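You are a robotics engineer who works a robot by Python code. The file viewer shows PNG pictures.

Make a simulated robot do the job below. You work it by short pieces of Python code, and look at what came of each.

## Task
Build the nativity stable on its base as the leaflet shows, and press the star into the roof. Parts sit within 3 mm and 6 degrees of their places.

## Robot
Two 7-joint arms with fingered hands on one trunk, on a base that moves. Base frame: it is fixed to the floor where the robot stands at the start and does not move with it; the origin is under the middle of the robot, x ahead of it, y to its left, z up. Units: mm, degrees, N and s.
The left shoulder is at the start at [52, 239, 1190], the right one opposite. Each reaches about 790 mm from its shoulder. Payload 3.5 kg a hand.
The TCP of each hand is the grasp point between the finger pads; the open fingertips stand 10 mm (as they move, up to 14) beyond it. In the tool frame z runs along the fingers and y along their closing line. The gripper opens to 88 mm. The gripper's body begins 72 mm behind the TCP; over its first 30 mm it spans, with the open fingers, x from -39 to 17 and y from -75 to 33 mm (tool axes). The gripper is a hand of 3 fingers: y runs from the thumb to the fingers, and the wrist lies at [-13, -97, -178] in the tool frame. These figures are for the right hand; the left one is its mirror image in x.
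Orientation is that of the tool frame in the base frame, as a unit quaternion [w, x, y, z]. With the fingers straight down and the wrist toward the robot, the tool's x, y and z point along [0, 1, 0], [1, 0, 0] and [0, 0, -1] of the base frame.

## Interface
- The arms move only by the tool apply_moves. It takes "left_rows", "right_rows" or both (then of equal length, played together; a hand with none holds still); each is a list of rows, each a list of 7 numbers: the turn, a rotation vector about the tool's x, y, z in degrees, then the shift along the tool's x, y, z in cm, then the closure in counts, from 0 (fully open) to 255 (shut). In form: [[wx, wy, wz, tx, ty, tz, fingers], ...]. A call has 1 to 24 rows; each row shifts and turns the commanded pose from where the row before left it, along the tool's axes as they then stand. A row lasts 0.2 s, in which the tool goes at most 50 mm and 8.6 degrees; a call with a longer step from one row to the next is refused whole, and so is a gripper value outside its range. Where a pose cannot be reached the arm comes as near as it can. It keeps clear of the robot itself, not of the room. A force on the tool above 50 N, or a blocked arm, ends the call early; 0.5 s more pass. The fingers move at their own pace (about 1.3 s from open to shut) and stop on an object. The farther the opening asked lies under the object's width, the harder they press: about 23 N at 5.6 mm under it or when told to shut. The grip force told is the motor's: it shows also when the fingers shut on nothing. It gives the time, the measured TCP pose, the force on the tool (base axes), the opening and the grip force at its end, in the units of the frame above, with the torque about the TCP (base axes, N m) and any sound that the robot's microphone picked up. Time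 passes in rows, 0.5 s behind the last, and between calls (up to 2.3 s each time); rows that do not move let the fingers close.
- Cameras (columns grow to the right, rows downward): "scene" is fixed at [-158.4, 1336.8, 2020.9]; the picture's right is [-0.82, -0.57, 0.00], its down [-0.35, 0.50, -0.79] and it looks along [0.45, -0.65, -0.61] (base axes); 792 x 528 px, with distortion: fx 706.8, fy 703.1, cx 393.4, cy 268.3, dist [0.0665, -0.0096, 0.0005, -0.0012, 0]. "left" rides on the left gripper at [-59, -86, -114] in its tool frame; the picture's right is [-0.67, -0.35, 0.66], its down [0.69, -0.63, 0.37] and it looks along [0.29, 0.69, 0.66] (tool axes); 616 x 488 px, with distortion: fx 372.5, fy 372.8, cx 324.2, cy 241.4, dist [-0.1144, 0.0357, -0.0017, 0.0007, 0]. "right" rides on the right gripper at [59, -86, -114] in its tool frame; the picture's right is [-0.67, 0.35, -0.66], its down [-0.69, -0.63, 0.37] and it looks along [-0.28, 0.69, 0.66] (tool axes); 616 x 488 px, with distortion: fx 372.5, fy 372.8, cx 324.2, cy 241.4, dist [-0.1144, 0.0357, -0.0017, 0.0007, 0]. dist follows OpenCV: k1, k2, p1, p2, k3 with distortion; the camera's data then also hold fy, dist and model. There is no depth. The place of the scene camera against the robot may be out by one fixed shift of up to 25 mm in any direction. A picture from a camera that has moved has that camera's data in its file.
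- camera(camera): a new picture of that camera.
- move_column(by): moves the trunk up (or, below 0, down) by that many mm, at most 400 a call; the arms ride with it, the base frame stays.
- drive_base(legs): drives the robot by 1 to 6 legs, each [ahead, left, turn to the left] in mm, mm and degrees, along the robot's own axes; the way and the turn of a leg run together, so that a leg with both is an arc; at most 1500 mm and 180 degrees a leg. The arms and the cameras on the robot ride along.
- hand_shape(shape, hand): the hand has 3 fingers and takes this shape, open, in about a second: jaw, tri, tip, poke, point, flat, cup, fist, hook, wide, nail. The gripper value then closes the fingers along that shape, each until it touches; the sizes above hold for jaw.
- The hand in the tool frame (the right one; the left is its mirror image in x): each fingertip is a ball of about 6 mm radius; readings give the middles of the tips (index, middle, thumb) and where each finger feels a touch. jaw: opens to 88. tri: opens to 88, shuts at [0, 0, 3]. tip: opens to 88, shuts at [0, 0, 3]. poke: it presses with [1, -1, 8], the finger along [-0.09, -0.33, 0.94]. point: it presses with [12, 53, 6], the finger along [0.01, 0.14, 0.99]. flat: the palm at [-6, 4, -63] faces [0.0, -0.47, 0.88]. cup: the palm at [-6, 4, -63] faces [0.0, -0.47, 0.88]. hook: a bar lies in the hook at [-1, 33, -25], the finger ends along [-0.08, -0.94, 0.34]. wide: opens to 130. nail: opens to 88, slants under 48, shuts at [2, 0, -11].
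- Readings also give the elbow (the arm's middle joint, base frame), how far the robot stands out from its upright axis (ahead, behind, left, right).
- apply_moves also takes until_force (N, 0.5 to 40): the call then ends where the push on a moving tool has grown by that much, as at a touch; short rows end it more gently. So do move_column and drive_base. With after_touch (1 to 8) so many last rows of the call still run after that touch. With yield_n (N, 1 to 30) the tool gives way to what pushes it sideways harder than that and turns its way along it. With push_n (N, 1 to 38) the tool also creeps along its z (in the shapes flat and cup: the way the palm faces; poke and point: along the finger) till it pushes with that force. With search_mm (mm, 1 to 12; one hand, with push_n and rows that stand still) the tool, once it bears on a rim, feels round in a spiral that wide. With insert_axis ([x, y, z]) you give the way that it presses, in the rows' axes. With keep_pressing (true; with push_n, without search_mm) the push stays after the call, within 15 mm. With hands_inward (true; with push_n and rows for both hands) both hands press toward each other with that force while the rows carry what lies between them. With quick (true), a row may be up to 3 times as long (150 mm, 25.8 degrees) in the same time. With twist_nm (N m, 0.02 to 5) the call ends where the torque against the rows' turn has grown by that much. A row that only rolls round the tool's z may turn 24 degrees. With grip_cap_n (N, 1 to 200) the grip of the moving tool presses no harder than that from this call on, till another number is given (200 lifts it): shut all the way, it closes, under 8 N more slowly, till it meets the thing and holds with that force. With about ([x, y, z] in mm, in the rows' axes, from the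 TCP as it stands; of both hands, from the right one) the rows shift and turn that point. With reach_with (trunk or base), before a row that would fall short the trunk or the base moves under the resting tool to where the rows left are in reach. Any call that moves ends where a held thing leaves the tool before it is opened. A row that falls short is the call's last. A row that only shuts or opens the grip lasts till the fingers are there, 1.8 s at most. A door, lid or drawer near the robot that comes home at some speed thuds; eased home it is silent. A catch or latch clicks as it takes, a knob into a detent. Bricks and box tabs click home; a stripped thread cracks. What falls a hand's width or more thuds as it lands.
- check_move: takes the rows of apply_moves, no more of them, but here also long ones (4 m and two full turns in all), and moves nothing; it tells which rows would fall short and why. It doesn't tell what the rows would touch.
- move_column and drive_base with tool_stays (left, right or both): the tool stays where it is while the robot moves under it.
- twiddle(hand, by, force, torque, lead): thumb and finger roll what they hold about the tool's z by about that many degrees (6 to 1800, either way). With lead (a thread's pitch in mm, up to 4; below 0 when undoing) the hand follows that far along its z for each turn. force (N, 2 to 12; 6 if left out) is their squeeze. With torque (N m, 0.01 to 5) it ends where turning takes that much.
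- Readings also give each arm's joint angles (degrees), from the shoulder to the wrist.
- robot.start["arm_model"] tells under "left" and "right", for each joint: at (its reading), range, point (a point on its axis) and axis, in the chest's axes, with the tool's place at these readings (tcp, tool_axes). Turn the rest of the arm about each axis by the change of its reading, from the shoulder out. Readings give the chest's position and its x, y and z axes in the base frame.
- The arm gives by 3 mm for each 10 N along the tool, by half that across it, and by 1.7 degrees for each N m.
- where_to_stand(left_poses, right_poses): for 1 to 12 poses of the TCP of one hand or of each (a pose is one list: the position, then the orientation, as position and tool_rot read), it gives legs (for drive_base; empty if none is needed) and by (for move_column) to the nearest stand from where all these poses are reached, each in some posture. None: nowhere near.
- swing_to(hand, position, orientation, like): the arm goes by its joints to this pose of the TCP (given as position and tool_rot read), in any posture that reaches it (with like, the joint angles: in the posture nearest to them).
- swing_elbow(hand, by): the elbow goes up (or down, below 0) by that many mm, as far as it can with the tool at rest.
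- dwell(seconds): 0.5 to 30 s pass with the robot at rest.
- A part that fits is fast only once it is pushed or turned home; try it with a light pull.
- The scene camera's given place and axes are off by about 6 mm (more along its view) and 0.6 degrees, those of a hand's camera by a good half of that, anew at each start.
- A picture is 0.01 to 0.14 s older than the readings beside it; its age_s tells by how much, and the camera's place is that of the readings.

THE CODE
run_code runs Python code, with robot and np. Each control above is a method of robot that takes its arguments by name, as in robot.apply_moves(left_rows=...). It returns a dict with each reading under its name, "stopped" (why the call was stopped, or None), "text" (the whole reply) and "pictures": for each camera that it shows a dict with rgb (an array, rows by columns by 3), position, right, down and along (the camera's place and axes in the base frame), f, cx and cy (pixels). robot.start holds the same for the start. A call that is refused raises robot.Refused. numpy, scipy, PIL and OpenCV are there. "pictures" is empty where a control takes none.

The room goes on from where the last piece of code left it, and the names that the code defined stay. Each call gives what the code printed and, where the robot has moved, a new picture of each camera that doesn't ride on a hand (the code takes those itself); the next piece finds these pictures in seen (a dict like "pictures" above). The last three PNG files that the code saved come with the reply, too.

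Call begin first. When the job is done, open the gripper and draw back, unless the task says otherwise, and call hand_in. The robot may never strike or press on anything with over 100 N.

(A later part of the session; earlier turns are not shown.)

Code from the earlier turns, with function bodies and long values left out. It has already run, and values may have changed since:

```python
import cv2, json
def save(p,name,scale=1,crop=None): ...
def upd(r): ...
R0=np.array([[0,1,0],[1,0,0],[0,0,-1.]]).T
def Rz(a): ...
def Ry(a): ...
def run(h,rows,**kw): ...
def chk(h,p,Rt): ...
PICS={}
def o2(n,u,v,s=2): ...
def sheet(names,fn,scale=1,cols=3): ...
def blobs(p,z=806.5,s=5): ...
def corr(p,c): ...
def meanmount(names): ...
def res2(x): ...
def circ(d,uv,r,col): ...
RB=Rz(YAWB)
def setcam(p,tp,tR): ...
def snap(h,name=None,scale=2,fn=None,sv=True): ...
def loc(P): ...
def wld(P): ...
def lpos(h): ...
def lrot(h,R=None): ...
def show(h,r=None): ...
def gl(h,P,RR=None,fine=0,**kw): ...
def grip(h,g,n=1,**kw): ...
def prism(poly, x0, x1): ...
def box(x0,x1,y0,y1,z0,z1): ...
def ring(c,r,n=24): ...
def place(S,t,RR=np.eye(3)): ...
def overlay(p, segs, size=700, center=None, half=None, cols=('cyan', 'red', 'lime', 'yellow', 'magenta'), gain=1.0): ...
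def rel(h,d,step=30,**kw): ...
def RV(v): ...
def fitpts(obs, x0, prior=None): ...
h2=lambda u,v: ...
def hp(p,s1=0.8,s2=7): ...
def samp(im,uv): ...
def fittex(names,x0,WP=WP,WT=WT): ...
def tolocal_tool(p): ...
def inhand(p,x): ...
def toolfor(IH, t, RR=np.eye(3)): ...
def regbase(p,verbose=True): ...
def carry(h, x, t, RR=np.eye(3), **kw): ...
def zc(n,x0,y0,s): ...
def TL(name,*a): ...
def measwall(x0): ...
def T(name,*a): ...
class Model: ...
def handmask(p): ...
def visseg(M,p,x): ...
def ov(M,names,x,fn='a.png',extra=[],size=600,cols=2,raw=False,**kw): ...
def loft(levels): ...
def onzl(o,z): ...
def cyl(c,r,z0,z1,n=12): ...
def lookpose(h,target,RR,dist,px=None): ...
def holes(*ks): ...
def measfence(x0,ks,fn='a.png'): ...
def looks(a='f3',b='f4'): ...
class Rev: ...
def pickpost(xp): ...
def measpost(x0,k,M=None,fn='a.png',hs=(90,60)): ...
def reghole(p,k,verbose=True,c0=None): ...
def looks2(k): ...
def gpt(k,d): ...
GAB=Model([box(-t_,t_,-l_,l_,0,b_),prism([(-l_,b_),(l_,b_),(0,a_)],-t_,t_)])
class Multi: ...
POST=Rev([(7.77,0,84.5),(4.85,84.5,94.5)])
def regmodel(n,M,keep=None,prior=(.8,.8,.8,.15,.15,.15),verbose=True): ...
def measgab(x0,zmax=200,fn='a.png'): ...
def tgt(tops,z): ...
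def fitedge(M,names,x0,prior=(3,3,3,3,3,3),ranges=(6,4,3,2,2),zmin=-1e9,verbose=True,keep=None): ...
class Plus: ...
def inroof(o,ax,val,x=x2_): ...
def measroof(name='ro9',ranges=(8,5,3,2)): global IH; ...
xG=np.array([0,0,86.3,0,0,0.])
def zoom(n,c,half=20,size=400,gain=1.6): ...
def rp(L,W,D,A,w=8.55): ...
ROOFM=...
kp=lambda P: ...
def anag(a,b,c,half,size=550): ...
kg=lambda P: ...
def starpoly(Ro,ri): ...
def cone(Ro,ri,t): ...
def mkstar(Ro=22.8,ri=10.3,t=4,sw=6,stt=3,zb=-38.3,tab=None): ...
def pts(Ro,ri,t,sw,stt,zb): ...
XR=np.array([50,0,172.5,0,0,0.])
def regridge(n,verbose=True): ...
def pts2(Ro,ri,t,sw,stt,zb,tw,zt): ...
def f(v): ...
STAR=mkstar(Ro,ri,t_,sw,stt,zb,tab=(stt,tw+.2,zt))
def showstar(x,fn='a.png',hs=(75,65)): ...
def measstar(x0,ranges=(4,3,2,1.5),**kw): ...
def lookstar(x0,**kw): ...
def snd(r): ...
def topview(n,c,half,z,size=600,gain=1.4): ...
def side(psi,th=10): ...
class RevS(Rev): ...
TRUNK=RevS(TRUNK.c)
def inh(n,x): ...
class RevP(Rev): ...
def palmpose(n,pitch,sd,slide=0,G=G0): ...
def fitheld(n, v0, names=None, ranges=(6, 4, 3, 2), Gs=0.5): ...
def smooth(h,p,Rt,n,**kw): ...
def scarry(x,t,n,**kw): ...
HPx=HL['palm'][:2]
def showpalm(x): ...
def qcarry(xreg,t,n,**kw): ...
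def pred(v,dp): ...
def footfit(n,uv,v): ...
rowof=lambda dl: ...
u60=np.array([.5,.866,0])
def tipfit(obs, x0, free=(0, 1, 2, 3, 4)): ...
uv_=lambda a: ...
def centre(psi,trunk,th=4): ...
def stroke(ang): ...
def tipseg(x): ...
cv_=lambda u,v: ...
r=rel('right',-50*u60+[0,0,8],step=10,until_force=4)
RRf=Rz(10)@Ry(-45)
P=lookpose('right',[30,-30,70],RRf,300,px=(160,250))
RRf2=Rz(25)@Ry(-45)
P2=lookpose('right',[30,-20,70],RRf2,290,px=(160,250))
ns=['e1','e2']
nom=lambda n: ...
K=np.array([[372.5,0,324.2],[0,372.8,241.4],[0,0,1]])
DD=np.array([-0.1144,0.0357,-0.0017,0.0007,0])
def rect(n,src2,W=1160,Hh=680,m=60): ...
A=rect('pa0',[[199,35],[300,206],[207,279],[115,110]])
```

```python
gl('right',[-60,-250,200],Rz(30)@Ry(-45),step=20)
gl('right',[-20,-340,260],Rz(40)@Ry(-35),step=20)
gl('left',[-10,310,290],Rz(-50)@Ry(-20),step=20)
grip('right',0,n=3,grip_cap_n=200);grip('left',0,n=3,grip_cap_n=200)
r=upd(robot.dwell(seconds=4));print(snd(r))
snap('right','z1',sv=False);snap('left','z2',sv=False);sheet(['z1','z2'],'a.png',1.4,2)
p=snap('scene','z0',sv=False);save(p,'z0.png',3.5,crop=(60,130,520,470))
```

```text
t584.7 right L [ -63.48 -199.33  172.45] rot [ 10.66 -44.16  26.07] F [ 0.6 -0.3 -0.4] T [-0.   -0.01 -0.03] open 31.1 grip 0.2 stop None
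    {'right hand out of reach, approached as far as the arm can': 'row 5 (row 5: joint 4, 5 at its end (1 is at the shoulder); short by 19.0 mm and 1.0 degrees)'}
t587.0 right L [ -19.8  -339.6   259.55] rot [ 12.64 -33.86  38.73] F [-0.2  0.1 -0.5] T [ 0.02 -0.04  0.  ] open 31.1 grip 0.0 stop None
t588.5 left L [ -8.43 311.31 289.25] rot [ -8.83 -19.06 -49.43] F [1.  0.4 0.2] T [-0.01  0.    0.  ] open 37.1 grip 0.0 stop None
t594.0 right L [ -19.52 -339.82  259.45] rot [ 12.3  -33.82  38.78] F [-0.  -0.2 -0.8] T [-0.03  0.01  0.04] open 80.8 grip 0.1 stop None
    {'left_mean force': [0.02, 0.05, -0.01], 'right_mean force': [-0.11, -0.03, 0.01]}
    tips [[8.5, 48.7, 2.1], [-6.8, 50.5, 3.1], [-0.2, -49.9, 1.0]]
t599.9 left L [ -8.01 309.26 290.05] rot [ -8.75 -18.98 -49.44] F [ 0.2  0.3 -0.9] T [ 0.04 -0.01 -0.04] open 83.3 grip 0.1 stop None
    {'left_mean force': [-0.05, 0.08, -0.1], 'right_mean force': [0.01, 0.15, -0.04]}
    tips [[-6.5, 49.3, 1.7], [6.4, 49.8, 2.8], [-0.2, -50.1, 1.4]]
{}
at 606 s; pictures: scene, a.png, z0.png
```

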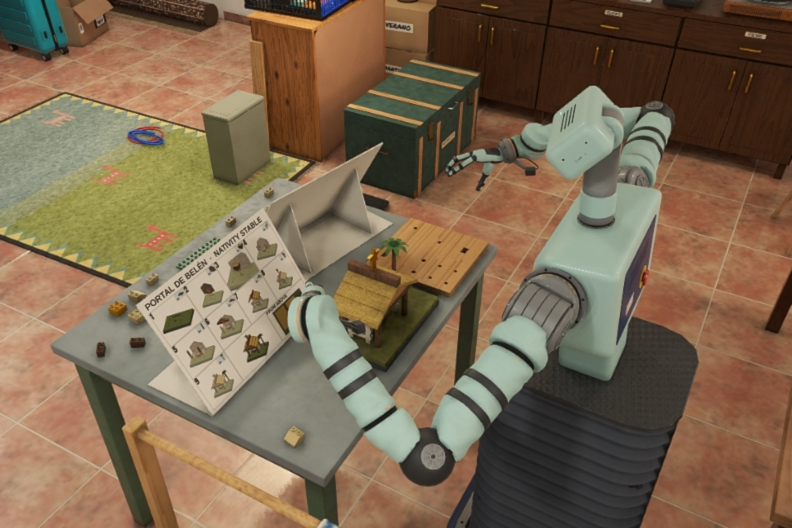

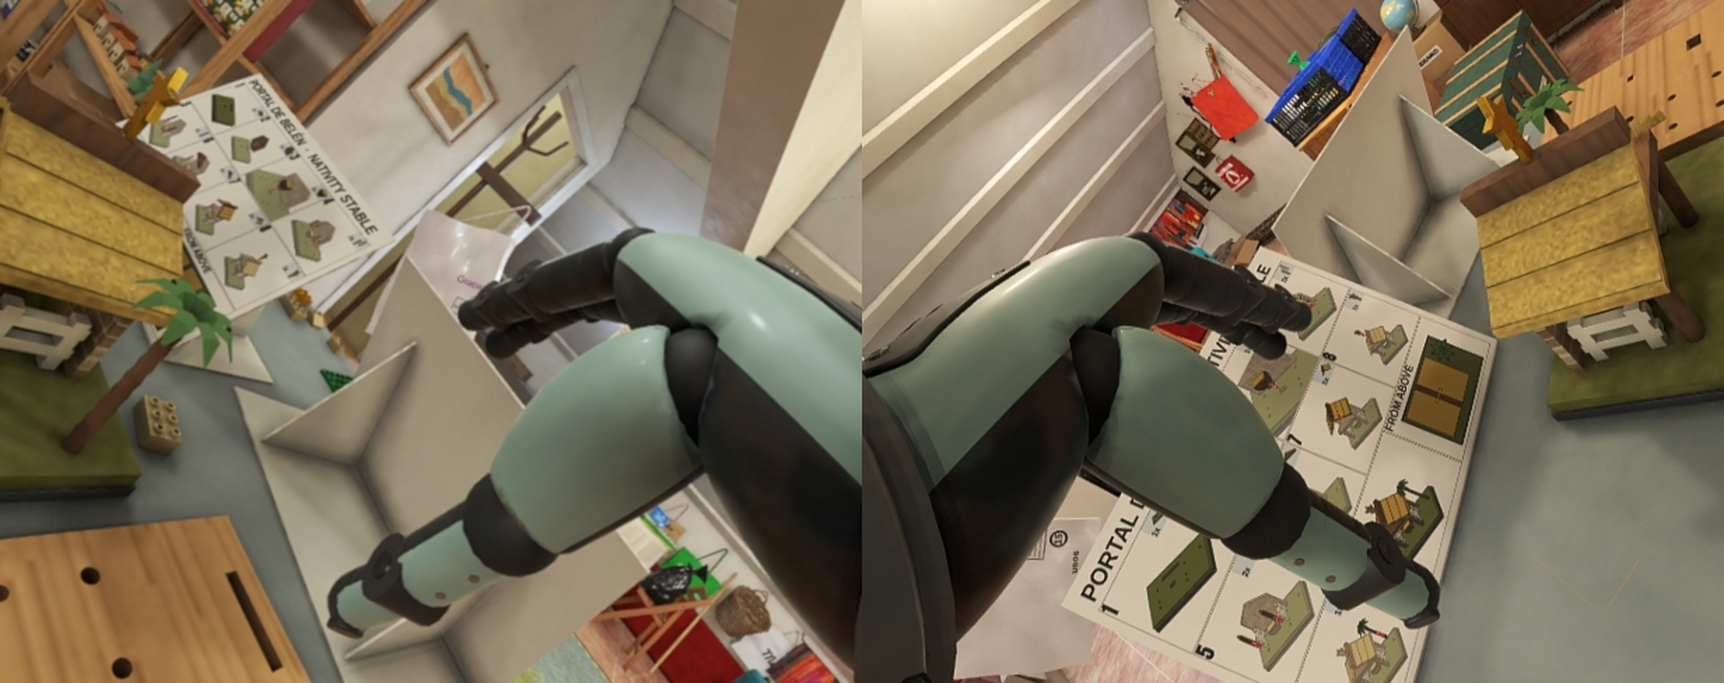

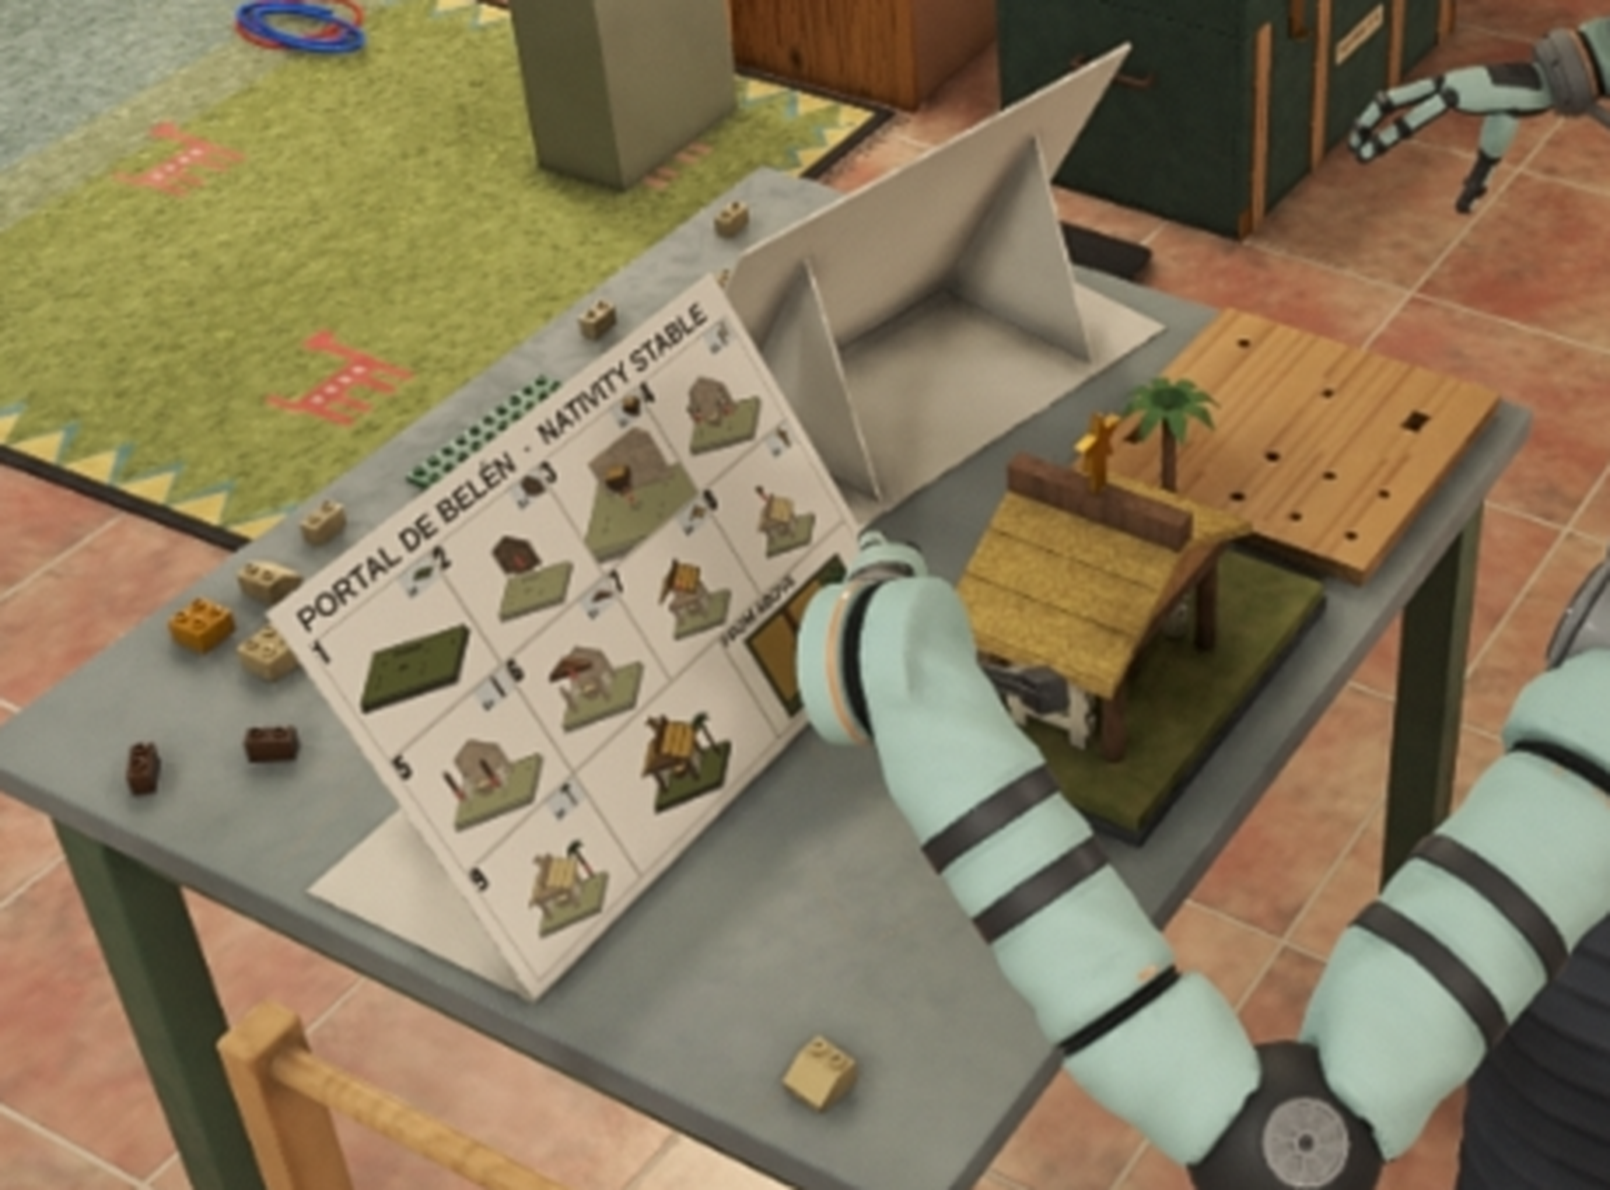

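```python
a=robot.start['pictures']['scene']['rgb'][130:470,40:520];b=PICS['z0']['rgb'][130:470,40:520]
save(np.hstack([a,b]),'a.png',1.8)
```

```text
at 606 s; pictures: a.png
```

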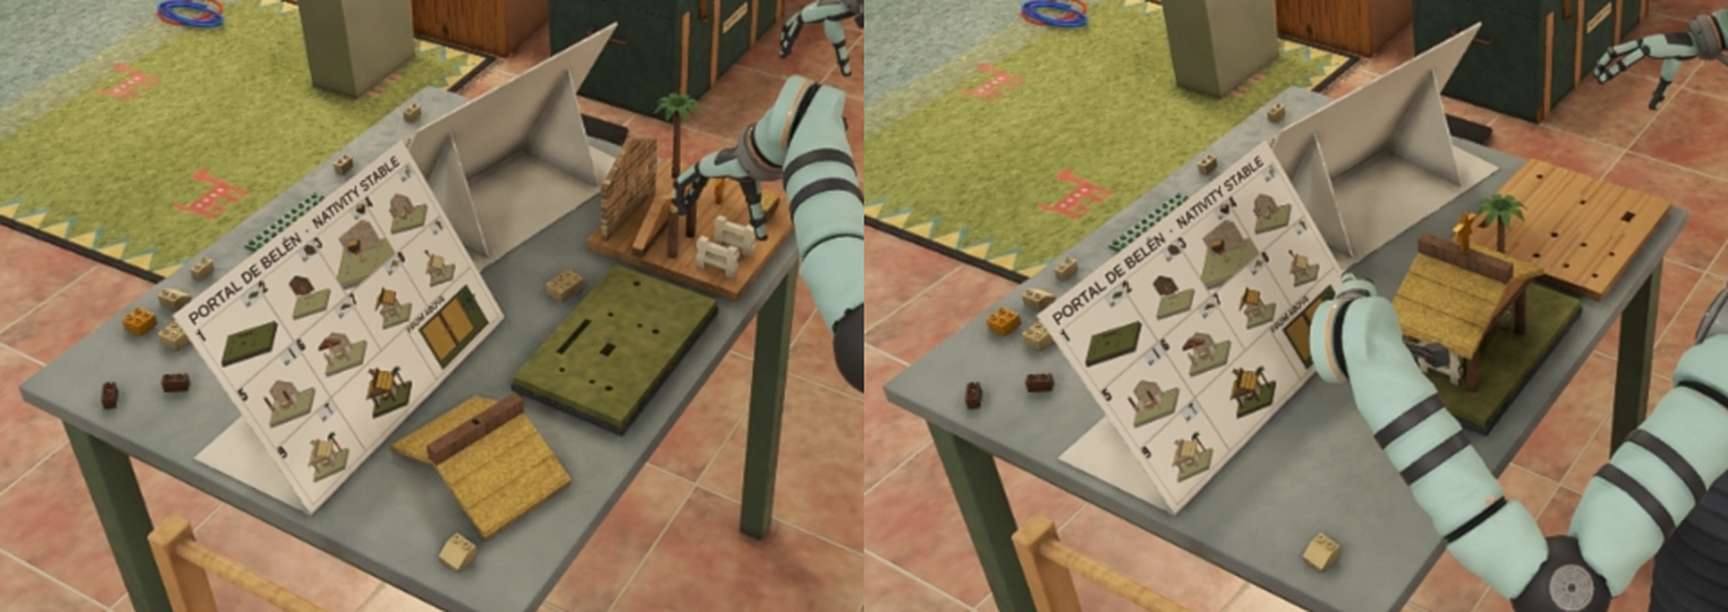

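Request:
hand_in()

```text
Handed in.
```

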